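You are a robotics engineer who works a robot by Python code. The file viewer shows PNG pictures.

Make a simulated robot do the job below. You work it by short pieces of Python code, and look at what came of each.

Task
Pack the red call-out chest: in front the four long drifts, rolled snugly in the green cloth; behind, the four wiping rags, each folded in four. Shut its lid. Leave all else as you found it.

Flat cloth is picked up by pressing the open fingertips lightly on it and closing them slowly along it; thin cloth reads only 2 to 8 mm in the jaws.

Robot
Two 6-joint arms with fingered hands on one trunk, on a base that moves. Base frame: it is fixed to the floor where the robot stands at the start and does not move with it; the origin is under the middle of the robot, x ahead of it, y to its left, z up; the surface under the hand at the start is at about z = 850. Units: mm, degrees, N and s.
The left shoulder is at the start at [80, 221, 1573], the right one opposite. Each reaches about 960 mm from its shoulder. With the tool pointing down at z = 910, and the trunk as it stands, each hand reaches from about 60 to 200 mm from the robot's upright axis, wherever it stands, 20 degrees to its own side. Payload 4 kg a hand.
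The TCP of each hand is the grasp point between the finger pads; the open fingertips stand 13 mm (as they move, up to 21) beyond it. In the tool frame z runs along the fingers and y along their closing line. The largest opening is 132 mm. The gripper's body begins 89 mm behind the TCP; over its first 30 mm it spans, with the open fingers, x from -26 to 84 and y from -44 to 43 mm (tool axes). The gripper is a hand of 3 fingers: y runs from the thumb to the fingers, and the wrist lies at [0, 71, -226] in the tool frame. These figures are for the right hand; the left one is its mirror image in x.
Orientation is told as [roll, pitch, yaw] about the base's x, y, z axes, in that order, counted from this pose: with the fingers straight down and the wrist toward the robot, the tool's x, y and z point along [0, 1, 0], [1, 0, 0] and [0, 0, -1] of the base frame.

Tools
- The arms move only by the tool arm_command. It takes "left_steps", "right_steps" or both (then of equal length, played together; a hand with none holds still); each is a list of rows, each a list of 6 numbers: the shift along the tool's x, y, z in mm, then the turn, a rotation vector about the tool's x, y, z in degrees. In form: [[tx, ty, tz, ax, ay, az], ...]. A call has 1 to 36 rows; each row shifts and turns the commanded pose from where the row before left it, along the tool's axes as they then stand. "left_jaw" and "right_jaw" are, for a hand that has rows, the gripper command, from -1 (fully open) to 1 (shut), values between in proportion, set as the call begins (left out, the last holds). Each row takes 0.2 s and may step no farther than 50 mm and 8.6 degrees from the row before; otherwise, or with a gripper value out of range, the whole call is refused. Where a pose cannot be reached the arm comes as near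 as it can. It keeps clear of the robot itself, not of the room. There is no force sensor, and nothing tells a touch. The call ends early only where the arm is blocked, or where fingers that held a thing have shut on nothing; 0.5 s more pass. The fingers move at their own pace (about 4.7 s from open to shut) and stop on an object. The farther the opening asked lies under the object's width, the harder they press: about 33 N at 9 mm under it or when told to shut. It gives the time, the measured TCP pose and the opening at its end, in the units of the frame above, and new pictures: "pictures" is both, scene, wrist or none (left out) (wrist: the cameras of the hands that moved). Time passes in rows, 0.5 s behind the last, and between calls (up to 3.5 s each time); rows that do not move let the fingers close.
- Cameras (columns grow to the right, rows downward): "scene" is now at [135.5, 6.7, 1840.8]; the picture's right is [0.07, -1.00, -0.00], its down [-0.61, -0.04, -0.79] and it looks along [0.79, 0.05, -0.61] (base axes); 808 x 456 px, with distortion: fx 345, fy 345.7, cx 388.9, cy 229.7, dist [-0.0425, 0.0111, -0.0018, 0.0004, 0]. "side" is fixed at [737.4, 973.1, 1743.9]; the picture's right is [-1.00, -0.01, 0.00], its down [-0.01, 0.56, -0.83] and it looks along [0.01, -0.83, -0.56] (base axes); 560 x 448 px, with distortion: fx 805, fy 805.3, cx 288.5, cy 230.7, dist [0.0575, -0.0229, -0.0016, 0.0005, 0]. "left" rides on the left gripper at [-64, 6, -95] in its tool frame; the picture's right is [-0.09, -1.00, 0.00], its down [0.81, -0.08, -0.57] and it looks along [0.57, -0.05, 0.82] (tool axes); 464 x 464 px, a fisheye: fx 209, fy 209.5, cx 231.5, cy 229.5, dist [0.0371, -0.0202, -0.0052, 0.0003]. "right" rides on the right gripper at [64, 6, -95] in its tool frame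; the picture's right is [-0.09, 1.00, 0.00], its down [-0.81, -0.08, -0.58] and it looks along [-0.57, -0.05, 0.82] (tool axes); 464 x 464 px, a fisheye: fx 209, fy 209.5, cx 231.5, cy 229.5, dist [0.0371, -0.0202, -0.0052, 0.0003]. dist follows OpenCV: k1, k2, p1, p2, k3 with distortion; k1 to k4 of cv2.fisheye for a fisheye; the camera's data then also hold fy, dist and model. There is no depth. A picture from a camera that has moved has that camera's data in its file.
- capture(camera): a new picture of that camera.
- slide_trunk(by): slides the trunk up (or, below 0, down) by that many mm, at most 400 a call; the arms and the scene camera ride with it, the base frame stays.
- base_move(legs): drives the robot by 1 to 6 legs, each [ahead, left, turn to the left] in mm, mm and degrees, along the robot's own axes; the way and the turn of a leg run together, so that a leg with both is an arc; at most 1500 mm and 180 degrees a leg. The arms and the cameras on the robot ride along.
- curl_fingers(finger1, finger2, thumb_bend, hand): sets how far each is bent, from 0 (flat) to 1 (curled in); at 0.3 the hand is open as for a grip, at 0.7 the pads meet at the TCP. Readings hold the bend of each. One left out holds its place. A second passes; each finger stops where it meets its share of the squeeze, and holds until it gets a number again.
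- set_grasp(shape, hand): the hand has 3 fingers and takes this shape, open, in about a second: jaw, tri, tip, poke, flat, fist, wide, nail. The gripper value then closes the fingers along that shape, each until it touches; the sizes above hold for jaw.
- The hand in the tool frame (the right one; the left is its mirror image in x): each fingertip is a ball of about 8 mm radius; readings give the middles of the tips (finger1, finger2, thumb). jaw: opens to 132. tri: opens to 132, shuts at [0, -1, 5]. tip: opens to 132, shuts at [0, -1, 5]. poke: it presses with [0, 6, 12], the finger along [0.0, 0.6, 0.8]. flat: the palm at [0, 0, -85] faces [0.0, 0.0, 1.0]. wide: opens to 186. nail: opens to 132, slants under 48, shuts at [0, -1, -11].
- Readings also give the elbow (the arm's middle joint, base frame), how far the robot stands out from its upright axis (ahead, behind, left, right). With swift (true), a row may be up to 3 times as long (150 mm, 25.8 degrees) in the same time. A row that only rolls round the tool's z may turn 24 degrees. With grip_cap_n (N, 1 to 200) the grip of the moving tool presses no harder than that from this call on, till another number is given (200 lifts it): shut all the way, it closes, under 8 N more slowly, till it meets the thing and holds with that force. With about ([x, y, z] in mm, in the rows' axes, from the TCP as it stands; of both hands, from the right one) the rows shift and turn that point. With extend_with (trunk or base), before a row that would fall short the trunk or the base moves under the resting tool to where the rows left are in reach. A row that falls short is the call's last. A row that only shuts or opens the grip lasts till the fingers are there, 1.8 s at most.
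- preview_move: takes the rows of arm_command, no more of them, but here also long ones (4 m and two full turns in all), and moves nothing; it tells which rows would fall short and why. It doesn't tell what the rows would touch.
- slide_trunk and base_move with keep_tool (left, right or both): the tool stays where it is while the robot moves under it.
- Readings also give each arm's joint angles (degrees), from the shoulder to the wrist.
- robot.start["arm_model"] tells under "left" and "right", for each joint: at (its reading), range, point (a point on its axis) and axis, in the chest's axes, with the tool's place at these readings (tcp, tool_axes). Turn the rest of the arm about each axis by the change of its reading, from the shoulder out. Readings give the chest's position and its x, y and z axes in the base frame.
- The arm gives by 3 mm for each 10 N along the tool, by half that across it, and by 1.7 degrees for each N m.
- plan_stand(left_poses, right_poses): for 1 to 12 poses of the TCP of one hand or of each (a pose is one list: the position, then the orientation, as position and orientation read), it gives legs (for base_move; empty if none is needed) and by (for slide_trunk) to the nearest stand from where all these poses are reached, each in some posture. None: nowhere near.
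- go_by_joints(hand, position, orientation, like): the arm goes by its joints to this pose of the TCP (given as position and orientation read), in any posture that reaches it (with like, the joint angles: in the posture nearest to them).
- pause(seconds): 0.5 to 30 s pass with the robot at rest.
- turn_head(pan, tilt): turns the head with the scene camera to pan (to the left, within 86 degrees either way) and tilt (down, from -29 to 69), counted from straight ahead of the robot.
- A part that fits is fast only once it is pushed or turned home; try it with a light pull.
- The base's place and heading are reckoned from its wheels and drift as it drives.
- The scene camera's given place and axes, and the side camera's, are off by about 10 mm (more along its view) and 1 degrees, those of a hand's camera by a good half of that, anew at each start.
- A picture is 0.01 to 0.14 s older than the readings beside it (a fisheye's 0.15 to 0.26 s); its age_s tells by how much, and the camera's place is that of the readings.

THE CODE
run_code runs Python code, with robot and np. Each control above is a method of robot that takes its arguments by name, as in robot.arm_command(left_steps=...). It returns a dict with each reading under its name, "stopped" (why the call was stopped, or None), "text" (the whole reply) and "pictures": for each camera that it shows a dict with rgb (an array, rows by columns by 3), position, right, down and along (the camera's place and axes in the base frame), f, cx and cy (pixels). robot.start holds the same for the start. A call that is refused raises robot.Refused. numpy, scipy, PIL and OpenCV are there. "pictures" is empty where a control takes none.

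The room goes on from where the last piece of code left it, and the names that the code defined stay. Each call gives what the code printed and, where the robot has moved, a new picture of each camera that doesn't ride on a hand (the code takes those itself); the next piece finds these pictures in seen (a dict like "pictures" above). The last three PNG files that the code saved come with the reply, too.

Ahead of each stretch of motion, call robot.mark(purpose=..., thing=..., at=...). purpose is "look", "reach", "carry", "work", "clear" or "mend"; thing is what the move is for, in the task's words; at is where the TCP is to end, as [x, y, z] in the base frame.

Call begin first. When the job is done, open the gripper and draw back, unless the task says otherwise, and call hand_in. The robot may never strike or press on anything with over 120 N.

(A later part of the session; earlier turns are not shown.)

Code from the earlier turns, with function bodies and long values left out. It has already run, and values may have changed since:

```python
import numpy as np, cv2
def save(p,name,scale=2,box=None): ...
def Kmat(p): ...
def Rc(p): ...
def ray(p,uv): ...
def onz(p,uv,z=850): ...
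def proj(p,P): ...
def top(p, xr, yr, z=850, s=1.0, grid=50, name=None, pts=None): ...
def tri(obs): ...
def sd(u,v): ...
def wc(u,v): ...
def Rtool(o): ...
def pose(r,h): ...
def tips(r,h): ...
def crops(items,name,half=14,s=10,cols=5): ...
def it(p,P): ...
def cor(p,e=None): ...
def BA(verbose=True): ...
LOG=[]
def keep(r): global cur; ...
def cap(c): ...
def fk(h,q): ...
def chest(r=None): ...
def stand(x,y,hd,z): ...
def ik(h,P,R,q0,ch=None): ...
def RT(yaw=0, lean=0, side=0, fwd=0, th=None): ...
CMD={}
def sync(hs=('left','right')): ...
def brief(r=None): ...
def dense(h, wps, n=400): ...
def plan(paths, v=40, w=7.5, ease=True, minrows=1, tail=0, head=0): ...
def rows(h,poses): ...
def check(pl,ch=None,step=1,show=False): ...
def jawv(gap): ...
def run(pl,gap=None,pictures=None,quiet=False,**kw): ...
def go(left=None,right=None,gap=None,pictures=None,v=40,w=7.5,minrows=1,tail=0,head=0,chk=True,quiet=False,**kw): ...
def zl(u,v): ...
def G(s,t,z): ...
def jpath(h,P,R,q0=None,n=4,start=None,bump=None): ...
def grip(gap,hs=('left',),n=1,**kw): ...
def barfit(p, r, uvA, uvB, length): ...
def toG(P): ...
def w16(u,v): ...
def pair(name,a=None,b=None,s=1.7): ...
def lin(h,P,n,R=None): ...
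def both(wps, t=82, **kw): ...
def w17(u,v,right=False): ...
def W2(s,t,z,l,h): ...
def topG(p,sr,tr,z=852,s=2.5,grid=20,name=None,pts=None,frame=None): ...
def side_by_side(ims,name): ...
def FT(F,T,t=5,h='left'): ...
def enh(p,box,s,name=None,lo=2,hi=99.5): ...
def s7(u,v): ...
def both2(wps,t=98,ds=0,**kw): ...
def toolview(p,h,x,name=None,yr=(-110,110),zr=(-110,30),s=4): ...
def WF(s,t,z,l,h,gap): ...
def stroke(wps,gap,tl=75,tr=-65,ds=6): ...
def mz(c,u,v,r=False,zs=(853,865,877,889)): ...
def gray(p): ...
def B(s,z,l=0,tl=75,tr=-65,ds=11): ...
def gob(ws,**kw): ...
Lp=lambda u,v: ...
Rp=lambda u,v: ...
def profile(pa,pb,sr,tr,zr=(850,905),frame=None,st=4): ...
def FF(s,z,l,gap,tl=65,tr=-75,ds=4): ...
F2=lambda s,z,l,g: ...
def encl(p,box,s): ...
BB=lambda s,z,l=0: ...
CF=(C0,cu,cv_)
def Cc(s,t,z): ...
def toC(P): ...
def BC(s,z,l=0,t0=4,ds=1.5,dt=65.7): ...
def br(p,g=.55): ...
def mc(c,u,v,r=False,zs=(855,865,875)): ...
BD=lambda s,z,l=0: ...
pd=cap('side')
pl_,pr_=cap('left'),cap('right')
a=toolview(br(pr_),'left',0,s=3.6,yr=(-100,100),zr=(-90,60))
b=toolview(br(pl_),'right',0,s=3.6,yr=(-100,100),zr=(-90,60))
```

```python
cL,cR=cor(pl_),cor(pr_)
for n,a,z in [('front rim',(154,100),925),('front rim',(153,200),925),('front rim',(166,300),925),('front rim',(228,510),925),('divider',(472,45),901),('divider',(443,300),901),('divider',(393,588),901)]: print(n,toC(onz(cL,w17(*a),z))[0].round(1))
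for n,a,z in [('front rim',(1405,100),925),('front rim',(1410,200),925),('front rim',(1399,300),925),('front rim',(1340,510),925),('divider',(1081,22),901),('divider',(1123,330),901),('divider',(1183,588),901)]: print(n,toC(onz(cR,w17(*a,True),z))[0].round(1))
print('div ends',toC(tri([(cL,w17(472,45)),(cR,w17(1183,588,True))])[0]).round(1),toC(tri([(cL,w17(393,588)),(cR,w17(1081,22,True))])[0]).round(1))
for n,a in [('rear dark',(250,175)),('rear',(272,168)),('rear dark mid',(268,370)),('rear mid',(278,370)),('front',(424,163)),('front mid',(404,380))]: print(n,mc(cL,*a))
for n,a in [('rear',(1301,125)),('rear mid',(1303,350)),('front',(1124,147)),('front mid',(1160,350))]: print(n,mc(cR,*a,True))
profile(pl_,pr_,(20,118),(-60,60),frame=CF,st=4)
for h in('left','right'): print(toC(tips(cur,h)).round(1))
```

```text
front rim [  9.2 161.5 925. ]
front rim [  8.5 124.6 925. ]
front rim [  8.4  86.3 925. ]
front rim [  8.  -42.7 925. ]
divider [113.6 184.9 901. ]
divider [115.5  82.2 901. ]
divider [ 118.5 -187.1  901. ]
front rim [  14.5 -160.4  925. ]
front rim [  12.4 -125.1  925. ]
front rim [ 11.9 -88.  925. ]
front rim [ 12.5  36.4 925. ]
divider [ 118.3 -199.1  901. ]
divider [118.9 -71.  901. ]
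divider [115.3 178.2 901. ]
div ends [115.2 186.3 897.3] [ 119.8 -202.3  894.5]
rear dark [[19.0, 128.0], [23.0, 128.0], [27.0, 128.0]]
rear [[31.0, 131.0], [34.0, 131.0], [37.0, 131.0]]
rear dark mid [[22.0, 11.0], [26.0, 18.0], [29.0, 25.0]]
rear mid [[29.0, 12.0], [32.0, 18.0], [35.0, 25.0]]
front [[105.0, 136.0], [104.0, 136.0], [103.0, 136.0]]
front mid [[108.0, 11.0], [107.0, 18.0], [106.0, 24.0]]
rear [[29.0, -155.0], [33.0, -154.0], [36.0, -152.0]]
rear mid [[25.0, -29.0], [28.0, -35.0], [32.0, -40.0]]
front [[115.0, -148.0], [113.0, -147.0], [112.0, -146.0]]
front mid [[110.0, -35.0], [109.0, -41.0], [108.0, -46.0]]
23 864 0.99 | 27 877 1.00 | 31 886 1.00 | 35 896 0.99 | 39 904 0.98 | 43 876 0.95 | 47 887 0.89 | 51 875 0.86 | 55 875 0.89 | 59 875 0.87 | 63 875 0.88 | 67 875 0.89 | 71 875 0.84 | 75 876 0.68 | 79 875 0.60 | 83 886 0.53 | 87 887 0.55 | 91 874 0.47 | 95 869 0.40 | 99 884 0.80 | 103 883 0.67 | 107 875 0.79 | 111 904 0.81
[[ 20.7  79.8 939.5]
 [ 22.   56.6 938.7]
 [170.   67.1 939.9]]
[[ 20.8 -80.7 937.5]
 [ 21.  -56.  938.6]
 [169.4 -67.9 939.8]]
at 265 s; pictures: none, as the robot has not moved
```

```python
BT=np.array([[l[h+'_bend'][i],l[h+'_fingertips'][i][1],l[h+'_fingertips'][i][2]] for l in LOG for h in('left','right') if l[h+'_shape']=='jaw' for i in(0,1)])
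TTb=np.array([[l[h+'_bend'][2],l[h+'_fingertips'][2][1],l[h+'_fingertips'][2][2]] for l in LOG for h in('left','right') if l[h+'_shape']=='jaw'])
mF=(abs(BT[:,2]-5)<1.2); mT=abs(TTb[:,2]-4)<1.2
pF=np.polyfit(BT[mF,1],BT[mF,0],2); pT=np.polyfit(TTb[mT,1],TTb[mT,0],2)
print([round(np.polyval(pF,y),3) for y in(74,60,48,30,8)],[round(np.polyval(pT,y),3) for y in(-75,-50,-26,-22,-9)],np.std(np.polyval(pF,BT[mF,1])-BT[mF,0]))
# new chest frame
C0=Cc(9.3,-7,0); thc=7.1; cu=np.array([np.cos(np.radians(thc)),np.sin(np.radians(thc)),0]); cv_=np.array([-cu[1],cu[0],0]); CF=(C0,cu,cv_)
BD=lambda s,z,l=0:((Cc(s,70,z),RT(-180,l,th=7.1)),(Cc(s+1.5,-66,z-.3),RT(180,l-.2,th=7.2)))
robot.mark(purpose='reach',thing='green cloth with the four drifts',at=Cc(93,70,868).round().tolist())
gob([BD(93,938),BD(93,868)],v=10)
pl_,pr_=cap('left'),cap('right'); pair('pair.png',br(pl_),br(pr_))
```

```text
[np.float64(0.294), np.float64(0.385), np.float64(0.46), np.float64(0.57), np.float64(0.696)] [np.float64(0.299), np.float64(0.452), np.float64(0.591), np.float64(0.614), np.float64(0.685)] 0.005584244468323531
 check left 10 rows err 0.0 jump 2 min [ -24.    8.   95.  -18.  -78. -157.] max [ -24.   10.  105.  -16.  -66. -152.]
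 check right 10 rows err 0.0 jump 2 min [ -19.    6.   96.  -11.  -77. -165.] max [ -18.    8.  107.  -11.  -65. -162.]
t 268.6 stopped: None base [75.8, -140.6, 5.5] chest z 1422.9
  left [604.7, -44.4, 868.0] [0.2, -0.2, -173.1] gap 132.0 meas-cmd [-1.7 -0.2  0. ] q [-24.0, 7.0, 96.0, -18.0, -67.0, -153.0] tips [[-11.6, 74.5, 4.5], [11.9, 75.3, 5.6], [0.7, -74.8, 4.4]]
  right [622.8, -179.0, 868.3] [0.0, -0.2, -172.9] gap 131.9 meas-cmd [-1.9 -0.   0.6] q [-18.0, 6.0, 98.0, -12.0, -65.0, -162.0] tips [[11.3, 74.5, 4.7], [-12.1, 75.0, 4.9], [-0.1, -75.6, 3.6]]
at 269 s; pictures: scene, side, pair.png
```

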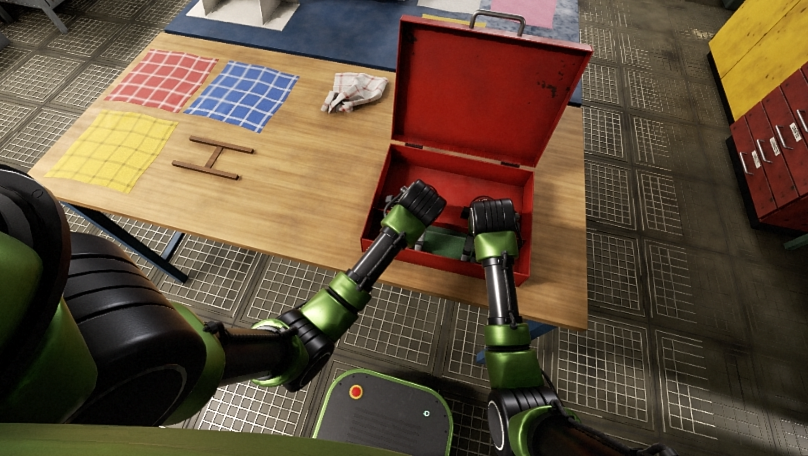

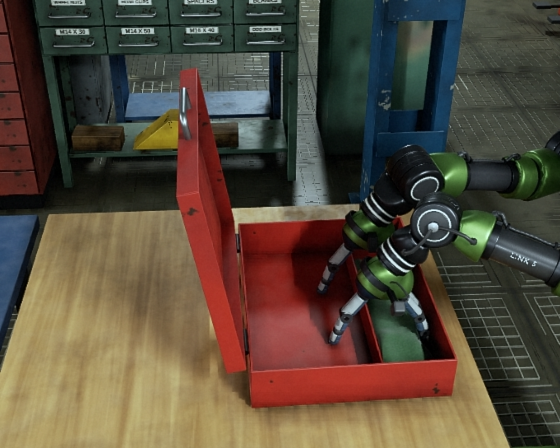

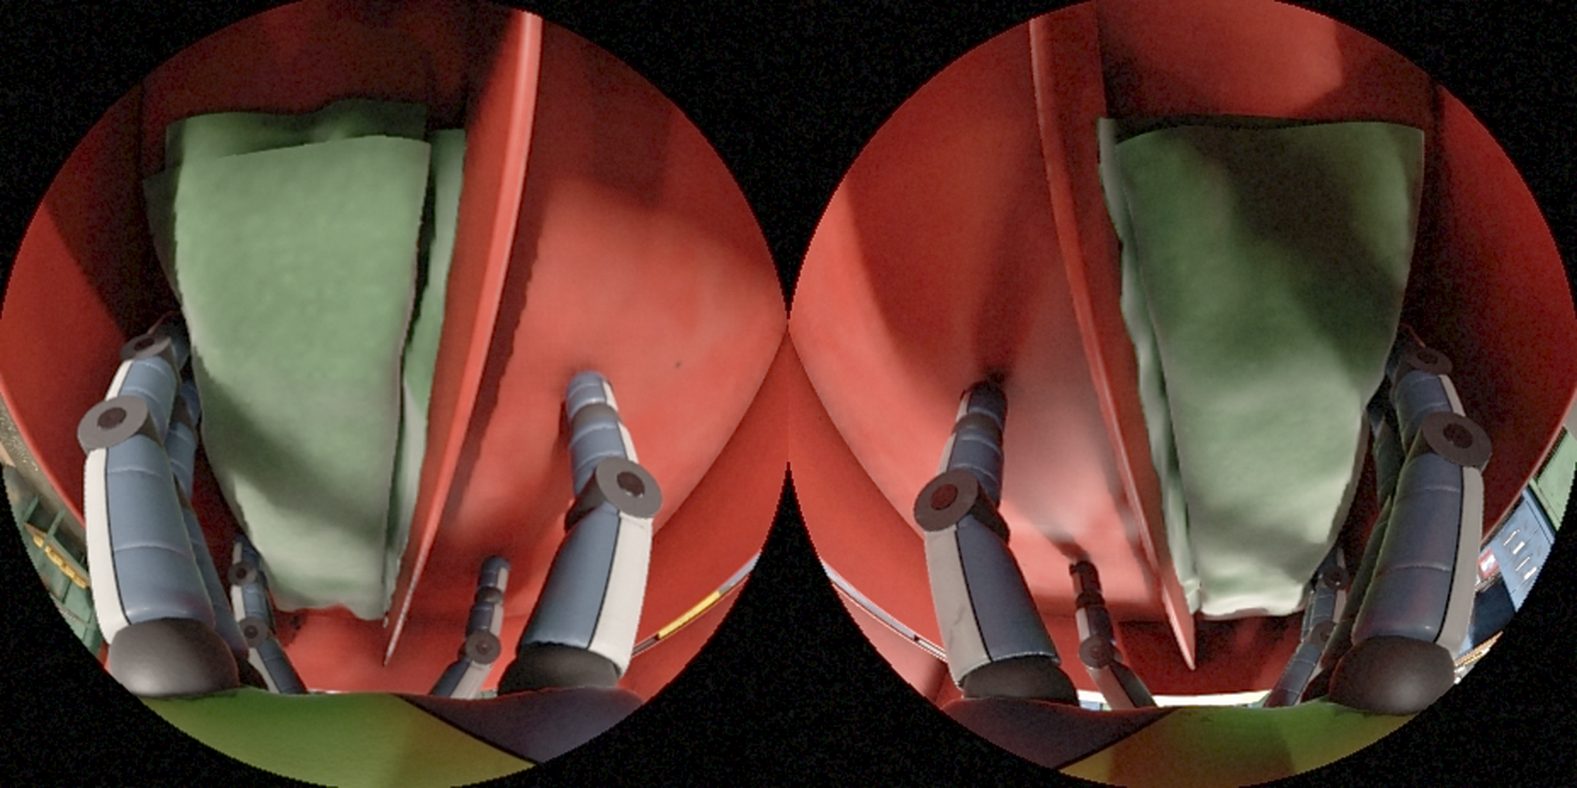

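```python
robot.mark(purpose='work',thing='green cloth with the four drifts',at=Cc(81,70,867).round().tolist())
ss=np.r_[np.linspace(93,80.5,12),81,81.5,82,82]
pl={h:[BD(s,866.5)[i] for s in ss] for i,h in enumerate(('left','right'))}
run(pl,gap=53,grip_cap_n=200)
pl_,pr_=cap('left'),cap('right'); pair('pair.png',br(pl_),br(pr_))
for h in('left','right'): print(toC(tips(cur,h)).round(1))
profile(pl_,pr_,(30,112),(-35,35),frame=CF,st=4)
```

```text
STOPPED stopped in row 10 (right hand): the held thing left the tool; the commanded pose is now the measured one
t 271.9 stopped: stopped in row 10 (right hand): the held thing left the tool; the commanded pose is now the measured one base [75.8, -140.6, 5.5] chest z 1422.7
  left [598.2, -45.1, 869.1] [0.2, -0.1, -173.1] gap 56.6 meas-cmd [0. 0. 0.] q [-24.0, 6.0, 97.0, -18.0, -67.0, -152.0] tips [[-12.3, 38.7, 5.7], [12.3, 38.6, 6.4], [0.1, -36.3, 3.8]]
  right [615.3, -179.6, 868.7] [0.0, -0.2, -172.9] gap 55.7 meas-cmd [0. 0. 0.] q [-19.0, 4.0, 99.0, -12.0, -65.0, -162.0] tips [[11.6, 36.9, 5.6], [-12.1, 37.0, 6.0], [0.5, -36.5, 4.2]]
[[ 46.1  82.5 863.4]
 [ 46.1  57.9 862.8]
 [121.1  69.9 865.2]]
[[ 48.2 -77.1 863.2]
 [ 48.1 -53.4 862.8]
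 [121.6 -66.  864.4]]
33 893 0.81 | 37 870 0.80 | 41 873 0.82 | 45 860 0.82 | 49 882 0.79 | 53 885 0.53 | 57 898 0.66 | 61 899 0.62 | 65 884 0.78 | 69 886 0.89 | 73 887 0.85 | 77 889 0.70 | 81 890 0.81 | 85 890 0.87 | 89 890 0.84 | 93 893 0.64 | 97 904 0.70 | 101 902 0.95 | 105 889 0.98
at 272 s; pictures: scene, side, pair.png
```

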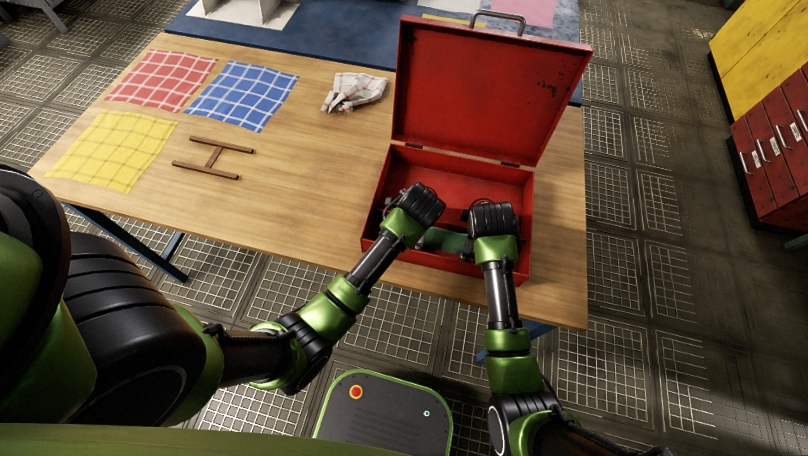

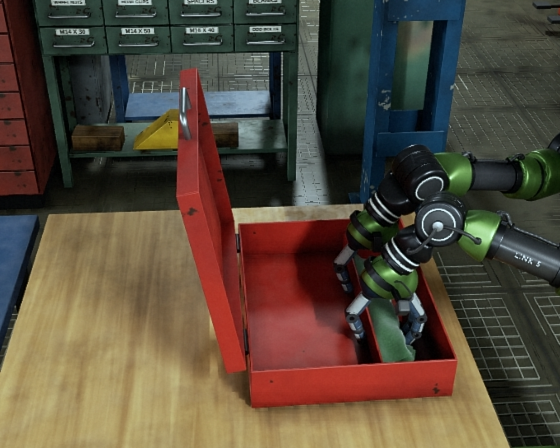

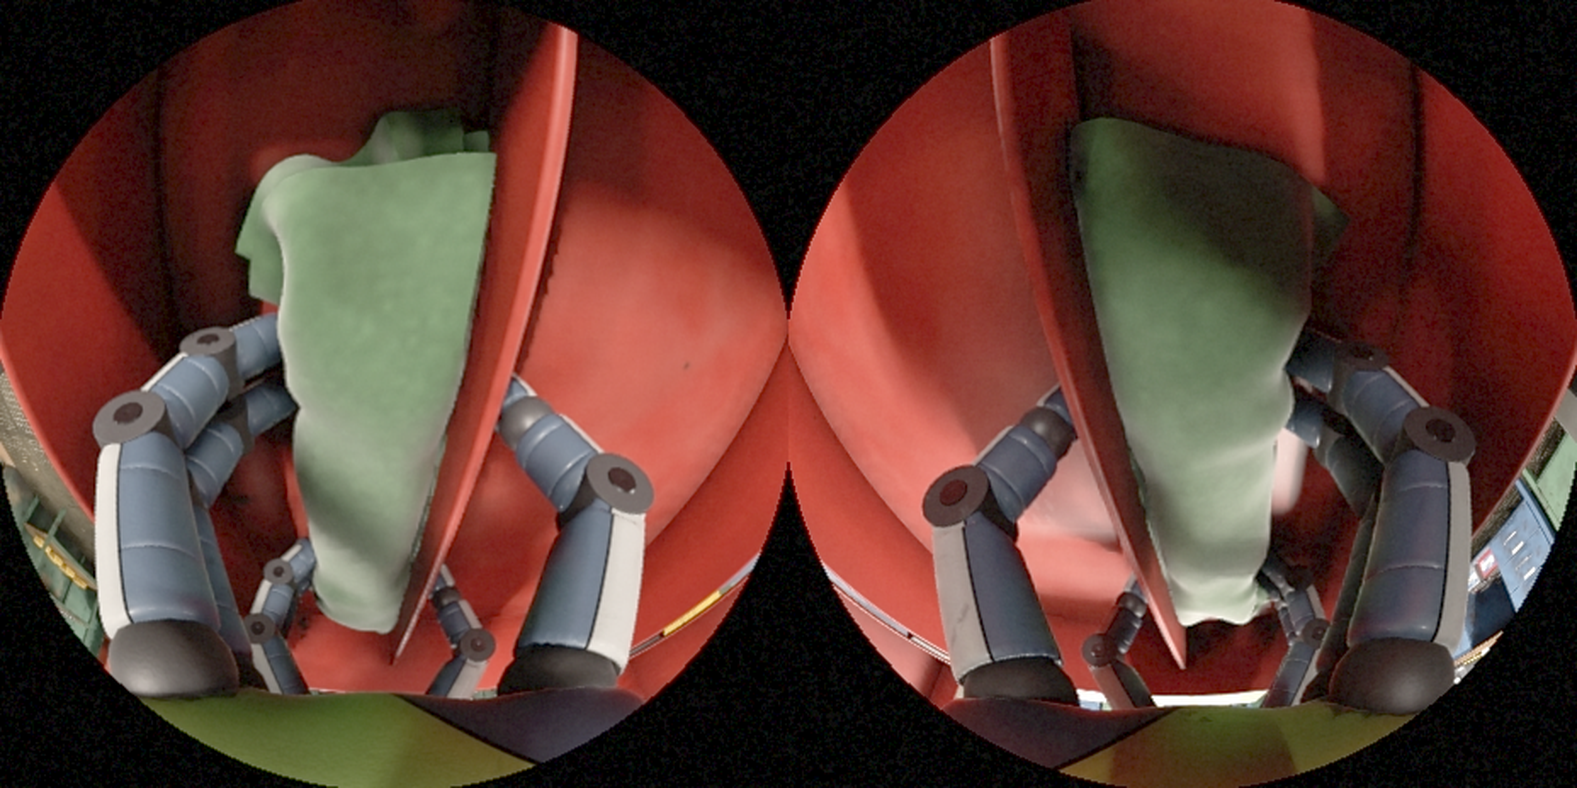

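```python
robot.mark(purpose='clear',thing='green cloth with the four drifts',at=Cc(84,70,950).round().tolist())
pl={h:[CMD[h]]*4+lin(h,CMD[h][0]+[0,0,30],3) for h in('left','right')}
for h in pl: P,R=pl[h][-1]; pl[h]+=[(P+[0,0,d],R) for d in(20,40,55)]
run(pl,gap=76)
robot.pause(seconds=.5)
pl_,pr_=cap('left'),cap('right'); pair('pair.png',br(pl_),br(pr_))
profile(pl_,pr_,(20,112),(-60,60),frame=CF,st=4)
pd=cap('side'); save(br(pd,.5),'s.png',6,(300,210,470,380))
```

```text
t 274.9 stopped: None base [75.8, -140.6, 5.5] chest z 1422.9
  left [597.7, -44.9, 953.7] [0.2, 0.0, -173.1] gap 75.5 meas-cmd [-0.5  0.2 -0.4] q [-24.0, 9.0, 108.0, -17.0, -80.0, -156.0] tips [[-12.2, 44.7, 6.3], [11.9, 45.6, 5.3], [0.6, -46.8, 4.4]]
  right [615.0, -179.3, 954.0] [0.0, 0.0, -172.9] gap 75.7 meas-cmd [-0.3  0.3  0.3] q [-19.0, 7.0, 110.0, -11.0, -79.0, -165.0] tips [[11.4, 46.5, 6.0], [-12.4, 44.8, 6.1], [-0.2, -47.9, 3.4]]
23 868 0.92 | 27 850 0.94 | 31 863 0.94 | 35 879 0.92 | 39 895 0.91 | 43 904 0.83 | 47 904 0.40 | 51 871 0.69 | 55 872 0.84 | 59 877 0.62 | 63 888 0.76 | 67 888 0.96 | 71 888 0.96 | 75 889 0.92 | 79 890 0.84 | 83 890 0.81 | 87 890 0.72 | 91 889 0.65 | 95 892 0.70 | 99 869 0.58 | 103 896 0.72 | 107 892 0.67
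at 275 s; pictures: scene, side, pair.png, s.png
```

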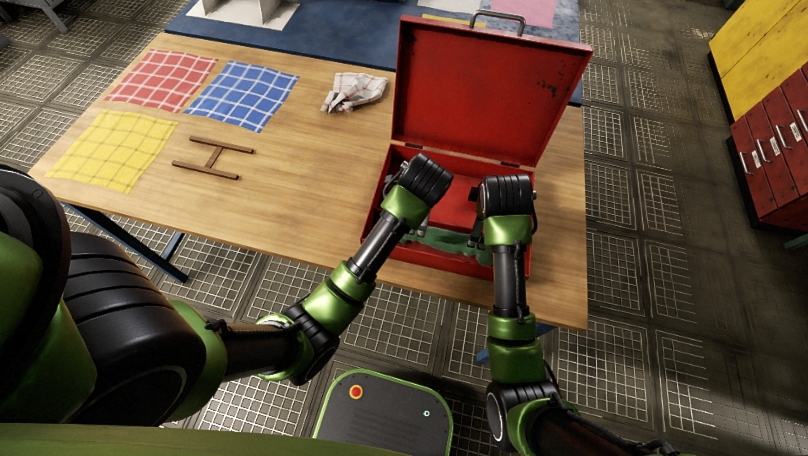

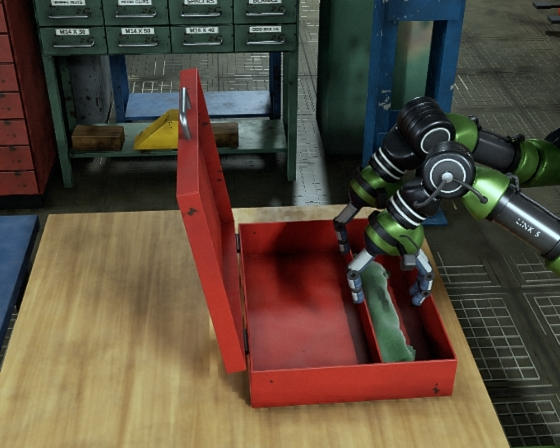

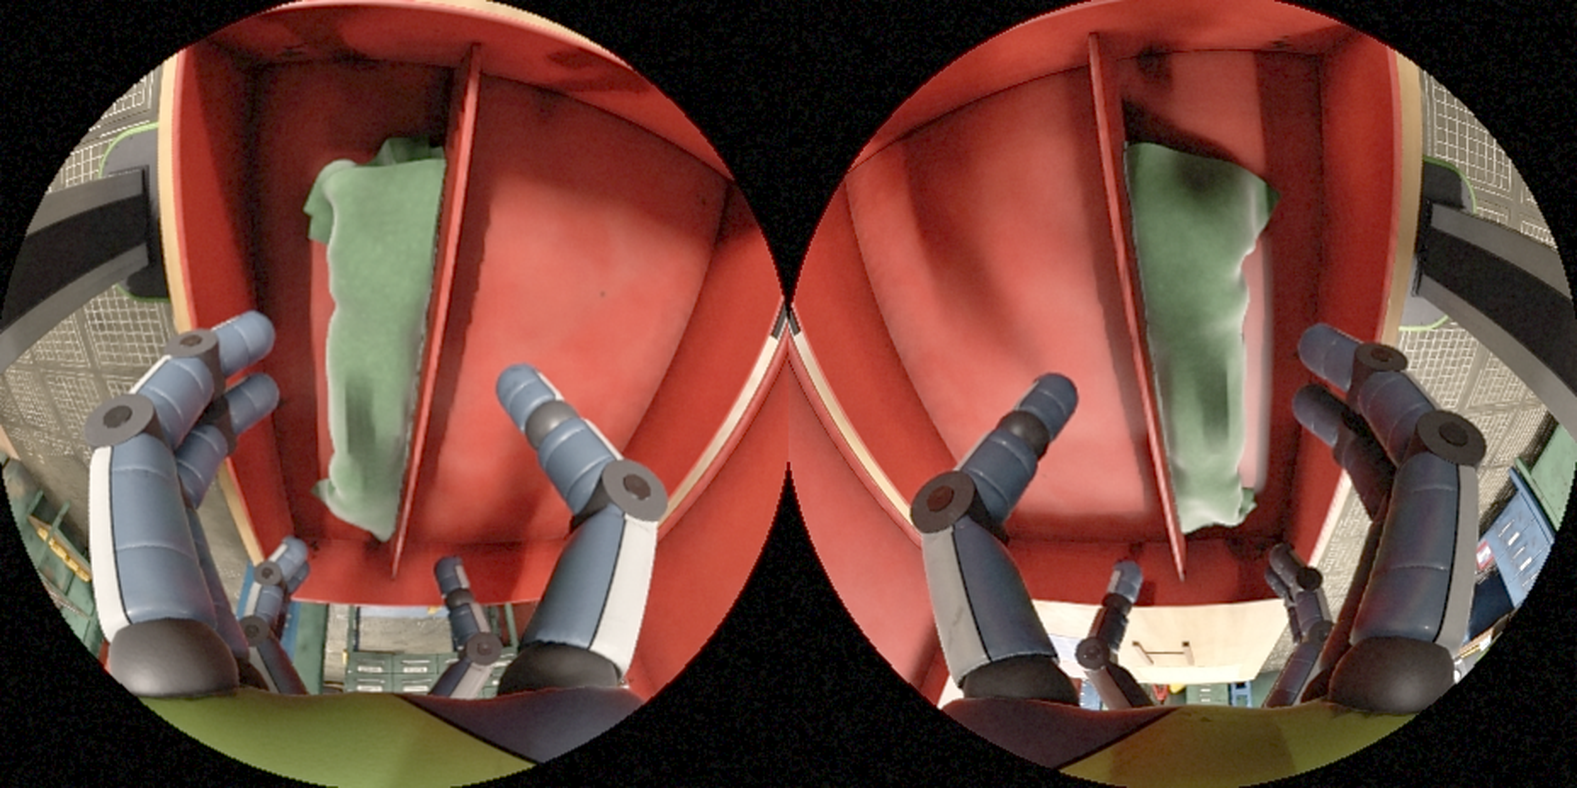

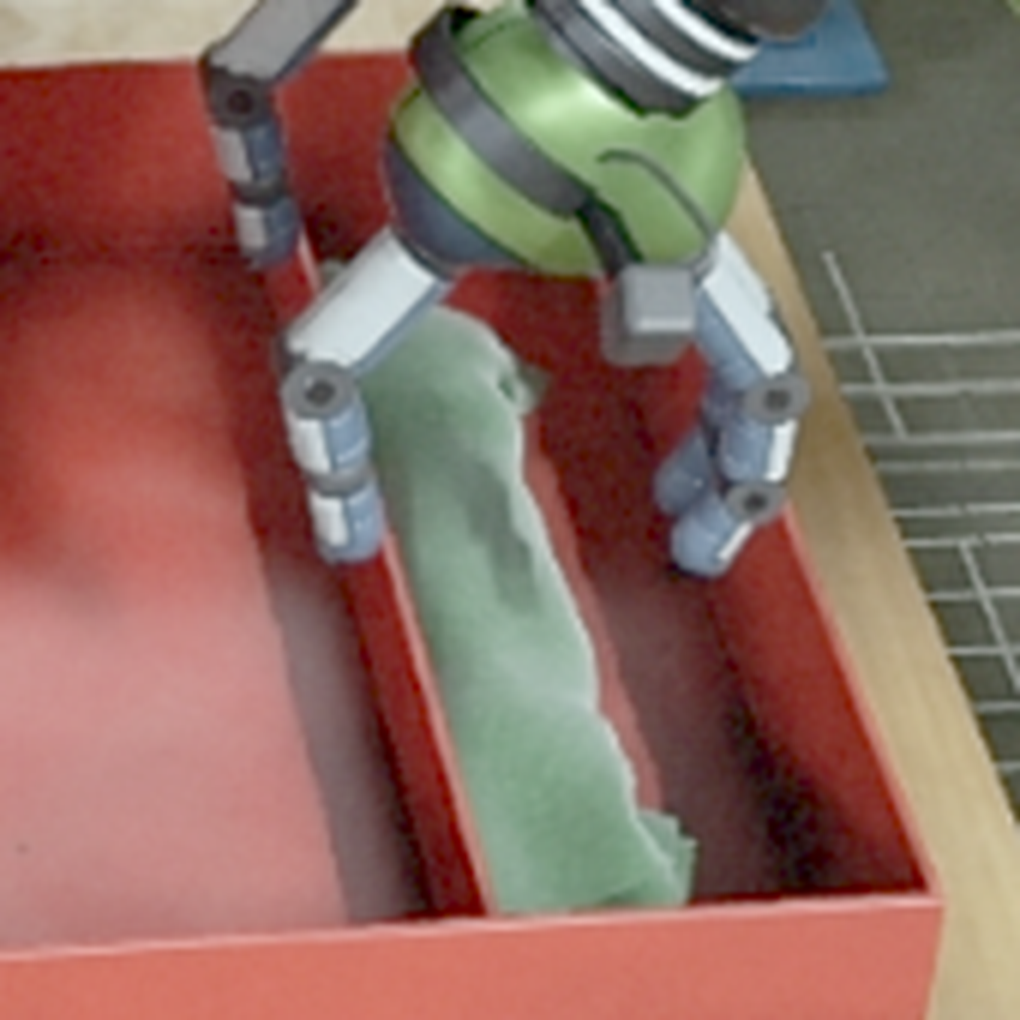

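```python
cL,cR=cor(pl_),cor(pr_)
for n,a in [('L rear corner',(305,210)),('L rear top',(330,165)),('L mid',(380,166)),('L front',(443,158)),('inner',(400,139))]: print(n,mc(cL,*a,zs=(860,875,890)))
for n,a in [('R rear corner',(1279,195)),('R top',(1240,165)),('R front',(1135,143))]: print(n,mc(cR,*a,True,zs=(860,875,890)))
qL=np.array(cur['left_joint angles']); qR=np.array(cur['right_joint angles'])
def reach(h,P,R,ch,q0=None):
    q0=(qL if h=='left' else qR) if q0 is None else q0
    q,e,el,wr=ik(h,P,R,q0,ch); return q,e,el
for zc in (1423,1340,1280):
    ch=stand(0,0,0,zc); print('trunk',zc)
    for x in (380,420,460,520,700,760,800,830):
        o=[]
        for h,y in(('left',125),('right',-75)):
            for z in(860,1010):
                q,e,el=reach(h,[x,y,z],RT(-180 if h=='left' else 180,0,th=0),ch); o.append('%s%d e%.0f j4 %.0f j6 %.0f j7 %.0f elz %.0f'%(h[0],z,e,q[3],q[5],q[6],el[2]))
        print('  ',x,' | '.join(o))
```

```text
L rear corner [[36.0, 111.0], [40.0, 113.0], [43.0, 114.0]]
L rear top [[48.0, 134.0], [51.0, 134.0], [53.0, 134.0]]
L mid [[73.0, 135.0], [73.0, 135.0], [74.0, 135.0]]
L front [[103.0, 142.0], [101.0, 142.0], [99.0, 141.0]]
inner [[81.0, 150.0], [81.0, 148.0], [81.0, 147.0]]
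R rear corner [[31.0, -115.0], [35.0, -116.0], [39.0, -117.0]]
R top [[51.0, -131.0], [53.0, -131.0], [55.0, -131.0]]
R front [[101.0, -147.0], [99.0, -145.0], [97.0, -144.0]]
trunk 1423
   380 l860 e0 j4 121 j6 -64 j7 -155 elz 1059 | l1010 e0 j4 141 j6 -91 j7 -162 elz 1049 | r860 e0 j4 119 j6 -68 j7 -145 elz 1054 | r1010 e0 j4 138 j6 -94 j7 -155 elz 1047
   420 l860 e0 j4 117 j6 -64 j7 -158 elz 1051 | l1010 e0 j4 136 j6 -91 j7 -165 elz 1047 | r860 e0 j4 114 j6 -67 j7 -149 elz 1048 | r1010 e0 j4 133 j6 -93 j7 -158 elz 1047
   460 l860 e0 j4 112 j6 -65 j7 -161 elz 1047 | l1010 e0 j4 130 j6 -91 j7 -167 elz 1048 | r860 e0 j4 109 j6 -67 j7 -153 elz 1047 | r1010 e0 j4 127 j6 -92 j7 -160 elz 1050
   520 l860 e0 j4 103 j6 -64 j7 -164 elz 1048 | l1010 e0 j4 120 j6 -89 j7 -168 elz 1056 | r860 e0 j4 100 j6 -65 j7 -156 elz 1050 | r1010 e0 j4 117 j6 -89 j7 -163 elz 1060
   700 l860 e0 j4 63 j6 -53 j7 -167 elz 1113 | l1010 e0 j4 83 j6 -76 j7 -171 elz 1125 | r860 e0 j4 60 j6 -52 j7 -161 elz 1121 | r1010 e0 j4 80 j6 -75 j7 -166 elz 1132
   760 l860 e0 j4 39 j6 -42 j7 -167 elz 1174 | l1010 e0 j4 66 j6 -68 j7 -171 elz 1169 | r860 e0 j4 32 j6 -40 j7 -159 elz 1193 | r1010 e0 j4 62 j6 -67 j7 -166 elz 1178
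   800 l860 e12 j4 12 j6 -27 j7 -163 elz 1247 | l1010 e0 j4 50 j6 -61 j7 -170 elz 1211 | r860 e17 j4 12 j6 -26 j7 -155 elz 1247 | r1010 e0 j4 46 j6 -59 j7 -165 elz 1224
   830 l860 e31 j4 12 j6 -23 j7 -162 elz 1247 | l1010 e0 j4 32 j6 -52 j7 -170 elz 1264 | r860 e37 j4 12 j6 -22 j7 -154 elz 1248 | r1010 e0 j4 22 j6 -48 j7 -163 elz 1295
trunk 1340
   380 l860 e0 j4 133 j6 -78 j7 -159 elz 972 | l1010 e7 j4 147 j6 -111 j7 -168 elz 966 | r860 e0 j4 130 j6 -82 j7 -151 elz 967 | r1010 e0 j4 145 j6 -111 j7 -162 elz 968
   420 l860 e0 j4 128 j6 -79 j7 -162 elz 965 | l1010 e0 j4 143 j6 -108 j7 -169 elz 969 | r860 e0 j4 125 j6 -81 j7 -154 elz 964 | r1010 e0 j4 139 j6 -109 j7 -164 elz 973
   460 l860 e0 j4 123 j6 -79 j7 -164 elz 963 | l1010 e0 j4 136 j6 -106 j7 -170 elz 976 | r860 e0 j4 120 j6 -80 j7 -157 elz 964 | r1010 e0 j4 133 j6 -106 j7 -165 elz 980
   520 l860 e0 j4 113 j6 -77 j7 -167 elz 968 | l1010 e0 j4 126 j6 -103 j7 -171 elz 990 | r860 e0 j4 111 j6 -78 j7 -160 elz 970 | r1010 e0 j4 123 j6 -102 j7 -166 elz 995
   700 l860 e0 j4 76 j6 -66 j7 -169 elz 1032 | l1010 e0 j4 89 j6 -87 j7 -172 elz 1065 | r860 e0 j4 73 j6 -65 j7 -164 elz 1039 | r1010 e0 j4 86 j6 -86 j7 -168 elz 1072
   760 l860 e0 j4 57 j6 -58 j7 -169 elz 1079 | l1010 e0 j4 72 j6 -79 j7 -172 elz 1107 | r860 e0 j4 53 j6 -57 j7 -164 elz 1089 | r1010 e0 j4 69 j6 -78 j7 -168 elz 1116
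   800 l860 e0 j4 38 j6 -49 j7 -169 elz 1132 | l1010 e0 j4 58 j6 -72 j7 -172 elz 1146 | r860 e0 j4 31 j6 -46 j7 -162 elz 1152 | r1010 e0 j4 55 j6 -70 j7 -167 elz 1157
   830 l860 e6 j4 12 j6 -35 j7 -166 elz 1207 | l1010 e0 j4 44 j6 -65 j7 -171 elz 1186 | r860 e12 j4 12 j6 -34 j7 -159 elz 1207 | r1010 e0 j4 39 j6 -63 j7 -167 elz 1203
trunk 1280
   380 l860 e0 j4 141 j6 -90 j7 -162 elz 906 | l1010 e33 j4 147 j6 -116 j7 -172 elz 916 | r860 e0 j4 137 j6 -93 j7 -155 elz 904 | r1010 e20 j4 147 j6 -116 j7 -167 elz 918
   420 l860 e0 j4 135 j6 -90 j7 -165 elz 904 | l1010 e11 j4 147 j6 -116 j7 -172 elz 921 | r860 e0 j4 132 j6 -92 j7 -158 elz 904 | r1010 e10 j4 143 j6 -116 j7 -167 elz 926
   460 l860 e0 j4 129 j6 -89 j7 -166 elz 905 | l1010 e3 j4 139 j6 -116 j7 -172 elz 934 | r860 e0 j4 126 j6 -91 j7 -160 elz 906 | r1010 e1 j4 136 j6 -116 j7 -168 elz 940
   520 l860 e0 j4 120 j6 -87 j7 -168 elz 913 | l1010 e2 j4 128 j6 -112 j7 -172 elz 952 | r860 e0 j4 117 j6 -88 j7 -163 elz 916 | r1010 e0 j4 125 j6 -112 j7 -169 elz 957
   700 l860 e0 j4 83 j6 -75 j7 -171 elz 981 | l1010 e2 j4 91 j6 -94 j7 -172 elz 1029 | r860 e0 j4 80 j6 -74 j7 -166 elz 987 | r1010 e0 j4 88 j6 -93 j7 -169 elz 1036
   760 l860 e0 j4 65 j6 -67 j7 -171 elz 1024 | l1010 e2 j4 75 j6 -85 j7 -172 elz 1071 | r860 e0 j4 62 j6 -66 j7 -166 elz 1034 | r1010 e0 j4 71 j6 -84 j7 -169 elz 1079
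   800 l860 e0 j4 49 j6 -60 j7 -170 elz 1068 | l1010 e1 j4 61 j6 -78 j7 -172 elz 1108 | r860 e0 j4 45 j6 -58 j7 -165 elz 1081 | r1010 e0 j4 57 j6 -77 j7 -168 elz 1119
   830 l860 e0 j4 31 j6 -51 j7 -170 elz 1123 | l1010 e0 j4 48 j6 -72 j7 -172 elz 1146 | r860 e0 j4 18 j6 -45 j7 -163 elz 1162 | r1010 e0 j4 43 j6 -70 j7 -168 elz 1161
at 275 s; pictures: none, as the robot has not moved
```

```python
def RB(a,l,z):
    x,y,hd=cur['robot x, y, heading']; c,s=np.cos(np.radians(hd)),np.sin(np.radians(hd)); return np.array([x+a*c-l*s,y+a*s+l*c,z])
hd=cur['robot x, y, heading'][2]
robot.mark(purpose='reach',thing='yellow wiping rag',at=[535,1012,1010])
go(left=[(RB(500,90,985),RT(-180,0,th=hd)),(RB(450,100,1010),RT(-180,0,th=hd))],right=[(RB(510,-70,985),RT(180,0,th=hd)),(RB(450,-100,1010),RT(180,0,th=hd))],gap=37,v=25,quiet=True)
r=keep(robot.base_move(legs=[[122,993,1.5]])); sync(); brief()
pl_,pr_=pair('pair.png')
```

```text
check left 7 rows err 0.0 jump 4 min [ -23.    0.  109.  -15.  -91. -164.] max [ -20.    9.  129.  -13.  -81. -158.]
 check right 7 rows err 0.0 jump 5 min [ -23.    1.  110.  -15.  -91. -164.] max [ -20.    9.  129.  -12.  -80. -161.]
t 282.5 stopped: None base [94.7, 859.8, 7.0] chest z 1422.9
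  left [532.1, 1016.8, 1009.1] [0.4, 0.1, -173.1] gap 37.1 meas-cmd [0. 0. 0.] q [-21.0, -1.0, 130.0, -13.0, -91.0, -164.0] tips [[-11.5, 26.3, 5.2], [12.5, 26.0, 5.3], [0.1, -26.3, 4.3]]
  right [557.4, 818.5, 1010.5] [0.2, -0.2, -172.8] gap 37.0 meas-cmd [0. 0. 0.] q [-22.0, 0.0, 129.0, -14.0, -92.0, -163.0] tips [[12.0, 25.6, 4.5], [-12.0, 25.4, 5.0], [0.6, -26.1, 3.7]]
at 282 s; pictures: scene, side, pair.png
```

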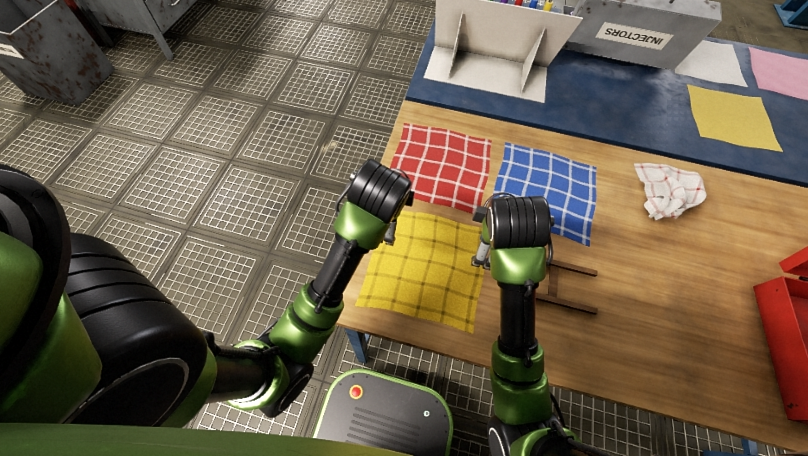

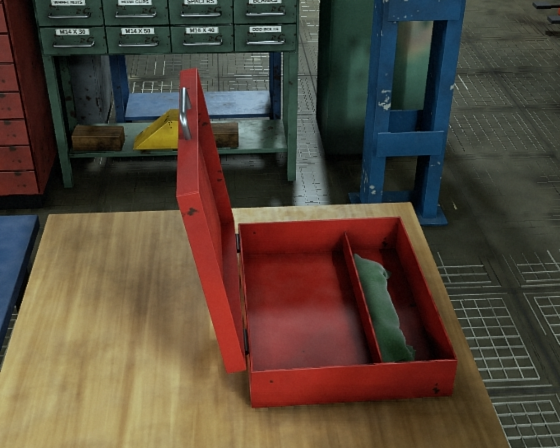

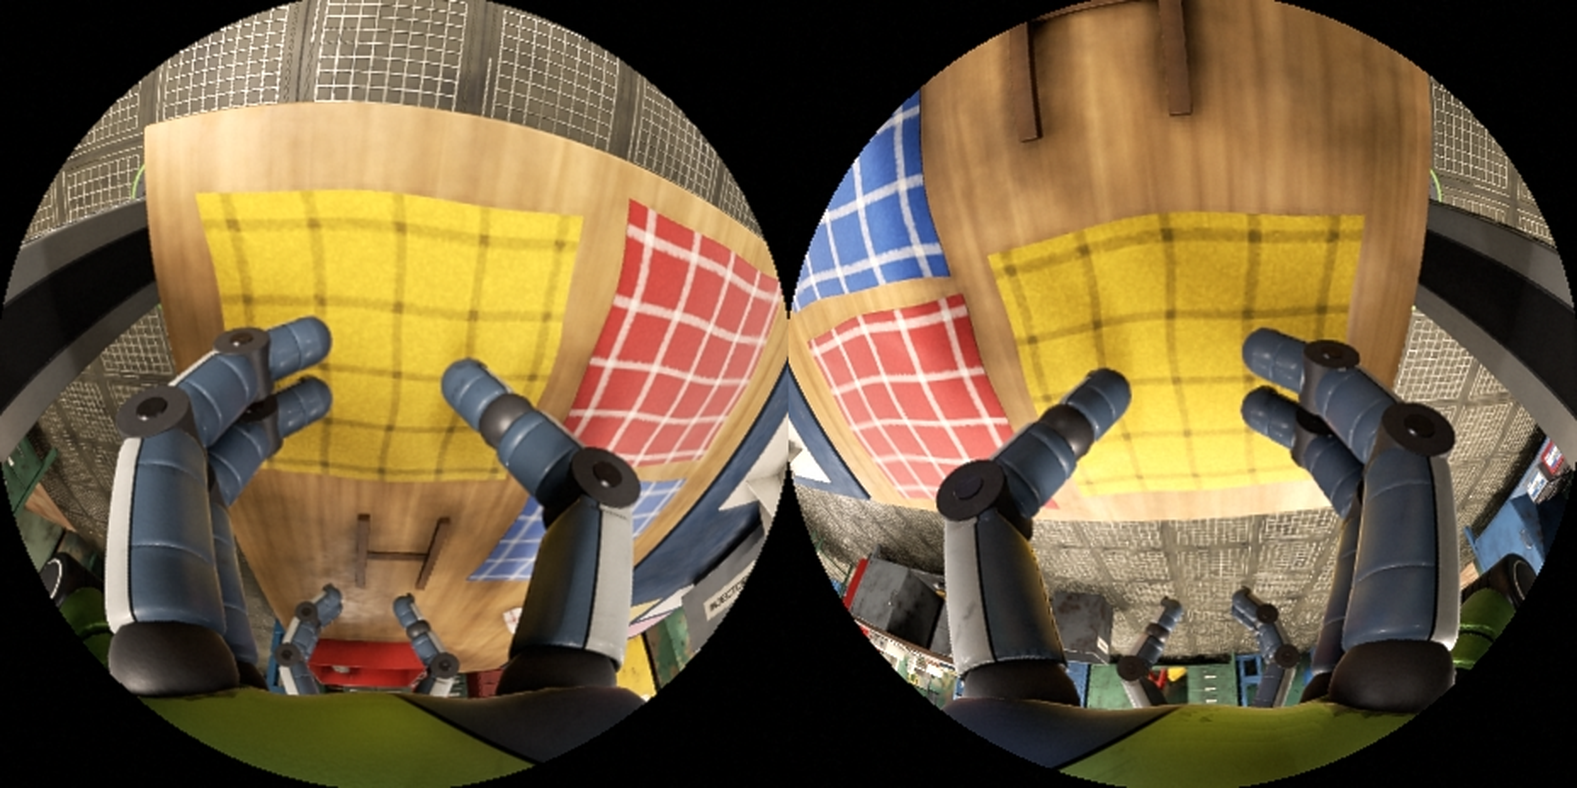

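```python
cL,cR=cor(pl_),cor(pr_); ZB=852
YL=[onz(cL,w17(*a),ZB)[0] for a in[(196,194),(399,193),(583,216)]]; YR=[onz(cR,w17(*a,True),ZB)[0] for a in[(1364,216),(1168,213),(989,255)]]
print(np.round(YL,1),np.round(YR,1))
print('tri far-left',tri([(cL,w17(583,216)),(cR,w17(1082,496,True))]))
a=top(cL,(370,740),(740,1100),ZB,2.1,50); b=top(cR,(370,740),(740,1100),ZB,2.1,50); side_by_side([a,b],'a.png')
ps=cap('scene'); top(cor(ps),(340,1180),(480,1200),ZB,1.4,50,name='b.png')
```

```text
[[ 380.5 1045.1  852. ]
 [ 526.7 1063.3  852. ]
 [ 659.5 1087.2  852. ]] [[426.4 769.5 852. ]
 [568.6 783.  852. ]
 [706.5 808.5 852. ]]
tri far-left (array([ 664.54999195, 1087.55124077,  847.04978818]), [array([1.5, 0.5]), array([ 0.9, -0.4])])
at 282 s; pictures: a.png, b.png
```

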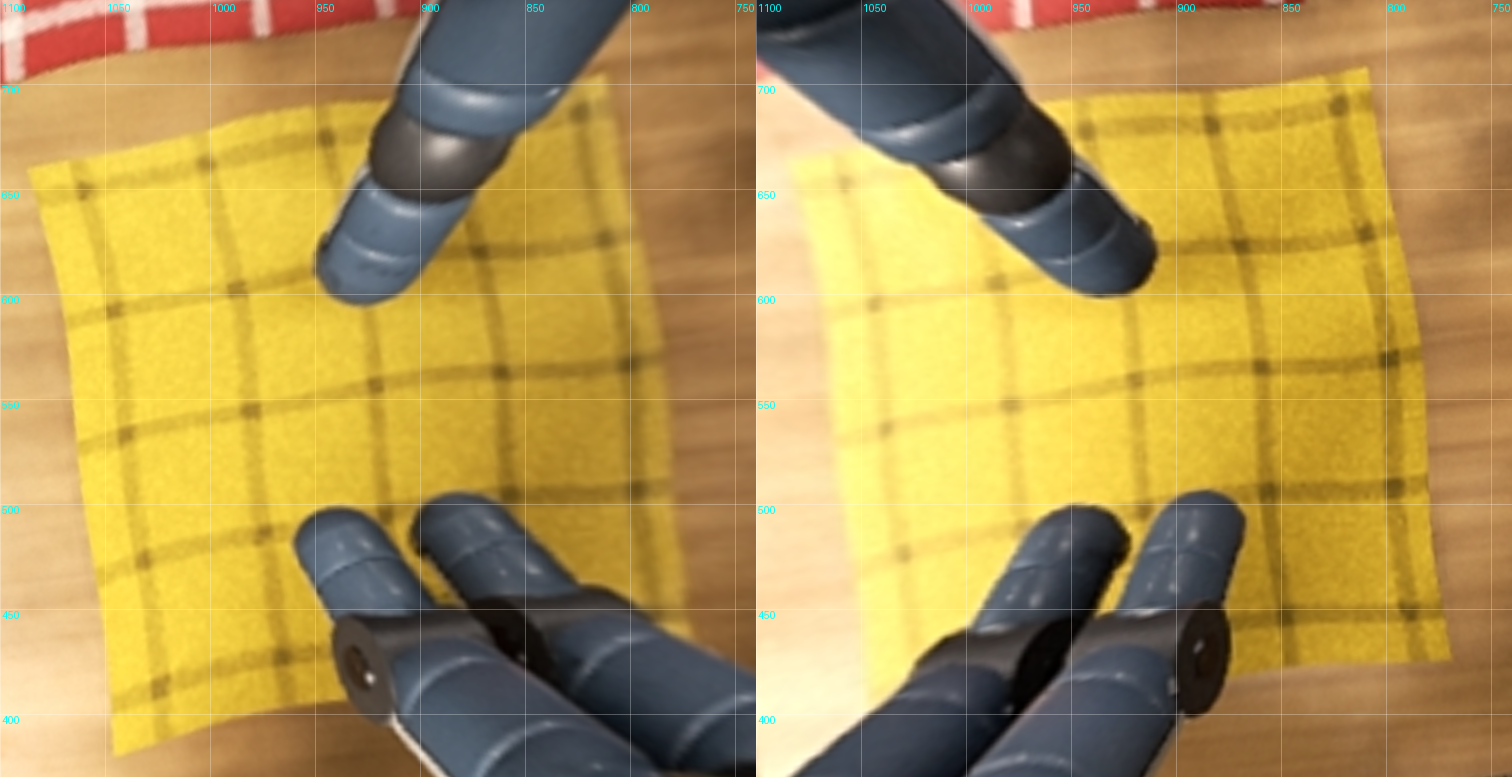

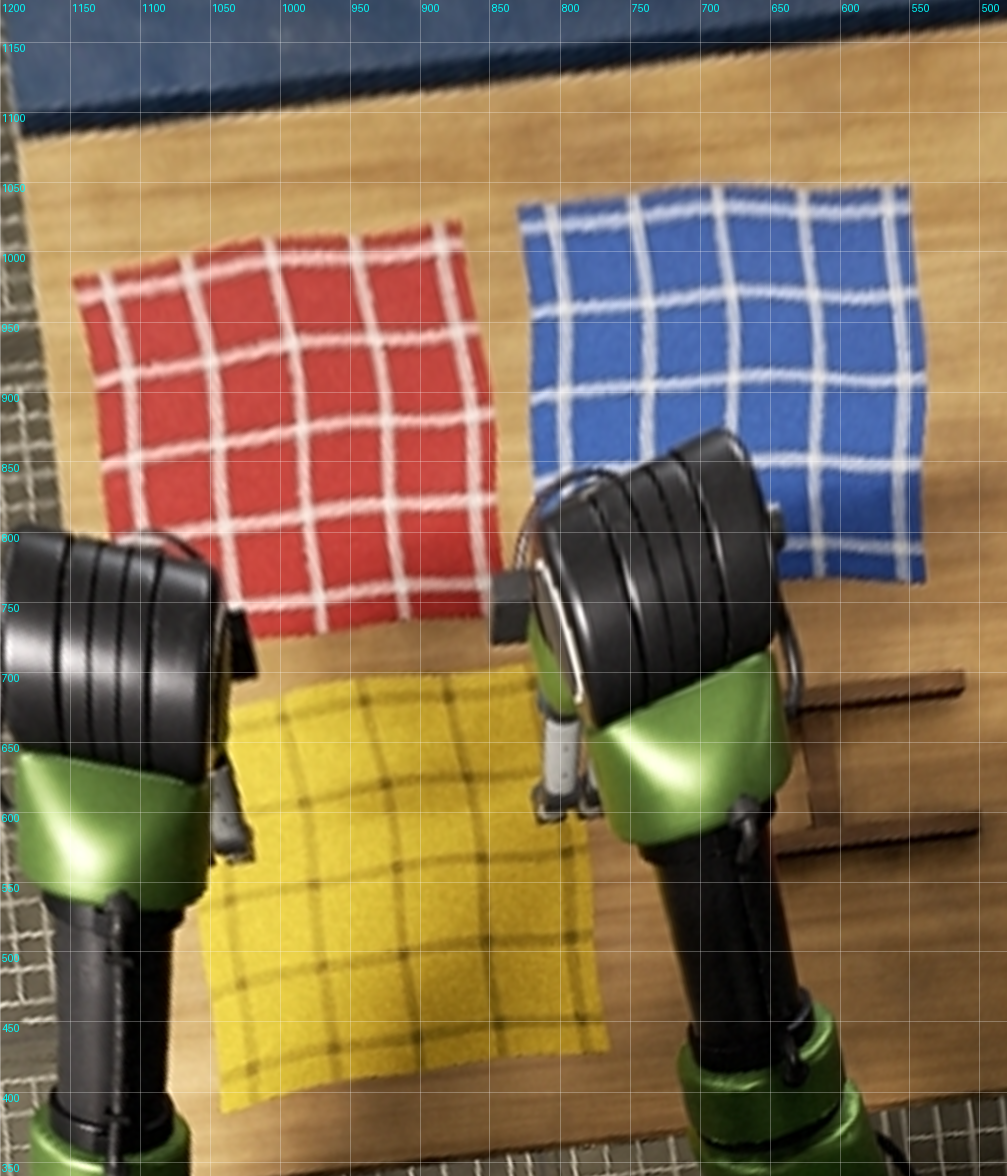

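```python
class Fr:
    def __init__(s,x,y,th): s.O=np.array([x,y,0.]); s.th=th; a=np.radians(th); s.u=np.array([np.cos(a),np.sin(a),0]); s.v=np.array([-np.sin(a),np.cos(a),0]); s.f=(s.O,s.u,s.v)
    def __call__(f,s,t,z): return f.O+f.u*s+f.v*t+np.array([0,0,z])
    def to(f,P): P=np.array(P,float); return np.stack([(P-f.O)@f.u,(P-f.O)@f.v,P[...,2]],-1)
    def two(f,s,z,l=0,t=100,t0=0): return ((f(s,t0+t,z),RT(-180,l,th=f.th)),(f(s,t0-t,z),RT(180,l,th=f.th)))
FY=Fr(547.5,923,8.4)
robot.mark(purpose='reach',thing='yellow wiping rag',at=FY(0,100,861).round().tolist())
gob([FY.two(0,900),FY.two(0,872)],v=30,quiet=True)
gob([FY.two(0,860.5)],v=5)
```

```text
check left 6 rows err 0.0 jump 5 min [ -21.   -8.  113.  -15.  -89. -163.] max [ -20.   -1.  128.  -13.  -68. -157.]
 check right 6 rows err 0.0 jump 5 min [ -22.   -6.  111.  -14.  -89. -163.] max [ -22.   -0.  127.  -14.  -67. -158.]
 check left 4 rows err 0.0 jump 1 min [ -20.   -8.  111.  -15.  -67. -157.] max [ -20.   -8.  112.  -15.  -66. -157.]
 check right 4 rows err 0.0 jump 1 min [ -23.   -6.  109.  -15.  -67. -158.] max [ -23.   -6.  111.  -14.  -66. -157.]
t 285.5 stopped: None base [94.6, 859.4, 7.0] chest z 1423.1
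  left [532.6, 1019.5, 864.7] [0.0, 0.0, -171.5] gap 37.7 meas-cmd [-0.3 -2.4  4.2] q [-21.0, -8.0, 112.0, -15.0, -66.0, -156.0] tips [[-11.5, 26.3, 5.2], [12.5, 26.0, 5.3], [0.1, -26.3, 4.3]]
  right [561.9, 821.8, 864.4] [-0.1, 0.1, -171.6] gap 37.7 meas-cmd [-0.2 -2.3  3.9] q [-22.0, -7.0, 110.0, -14.0, -66.0, -158.0] tips [[12.6, 25.9, 5.1], [-12.0, 25.4, 5.0], [0.6, -26.1, 3.7]]
at 286 s; pictures: scene, side
```

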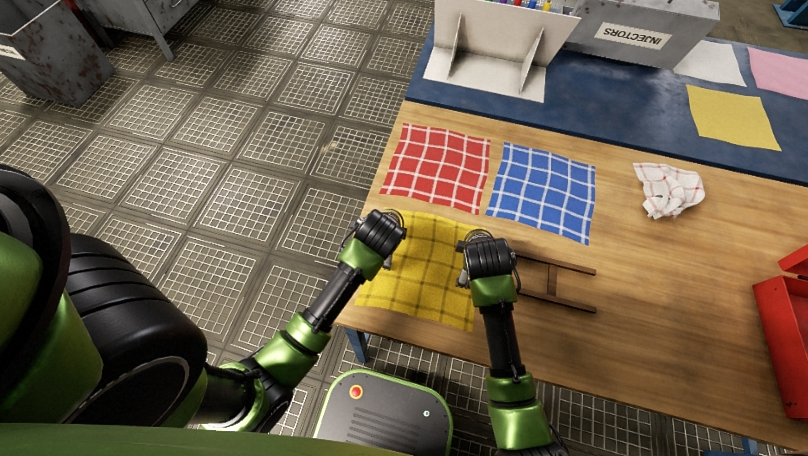

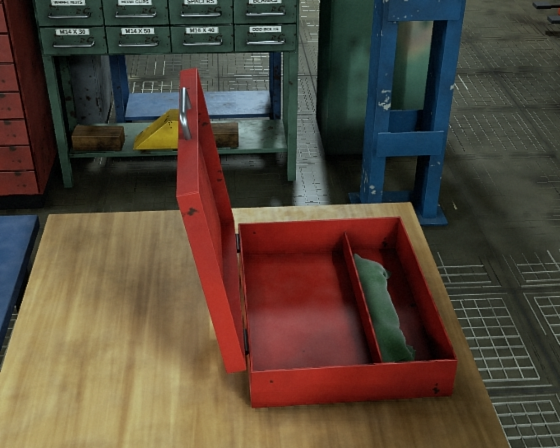

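```python
robot.mark(purpose='work',thing='yellow wiping rag',at=FY(0,100,861).round().tolist())
grip(0,('left','right'),n=9,grip_cap_n=15)
pl_,pr_=pair('pair.png')
```

```text
t 289.7 stopped: None base [94.7, 859.4, 7.0] chest z 1423.0
  left [533.3, 1019.2, 864.8] [0.1, 0.2, -171.5] gap 0.0 meas-cmd [ 0.4 -2.7  4.3] q [-21.0, -8.0, 112.0, -15.0, -66.0, -156.0] tips [[-11.7, 5.7, 4.7], [11.7, 4.5, 6.0], [0.1, -9.8, 4.4]]
  right [562.9, 822.2, 865.8] [-0.1, 0.6, -171.6] gap 0.0 meas-cmd [ 0.8 -1.9  5.3] q [-22.0, -7.0, 111.0, -15.0, -66.0, -158.0] tips [[11.8, 9.8, 6.5], [-12.1, 8.8, 5.6], [-0.2, -6.6, 5.0]]
at 290 s; pictures: scene, side, pair.png
```

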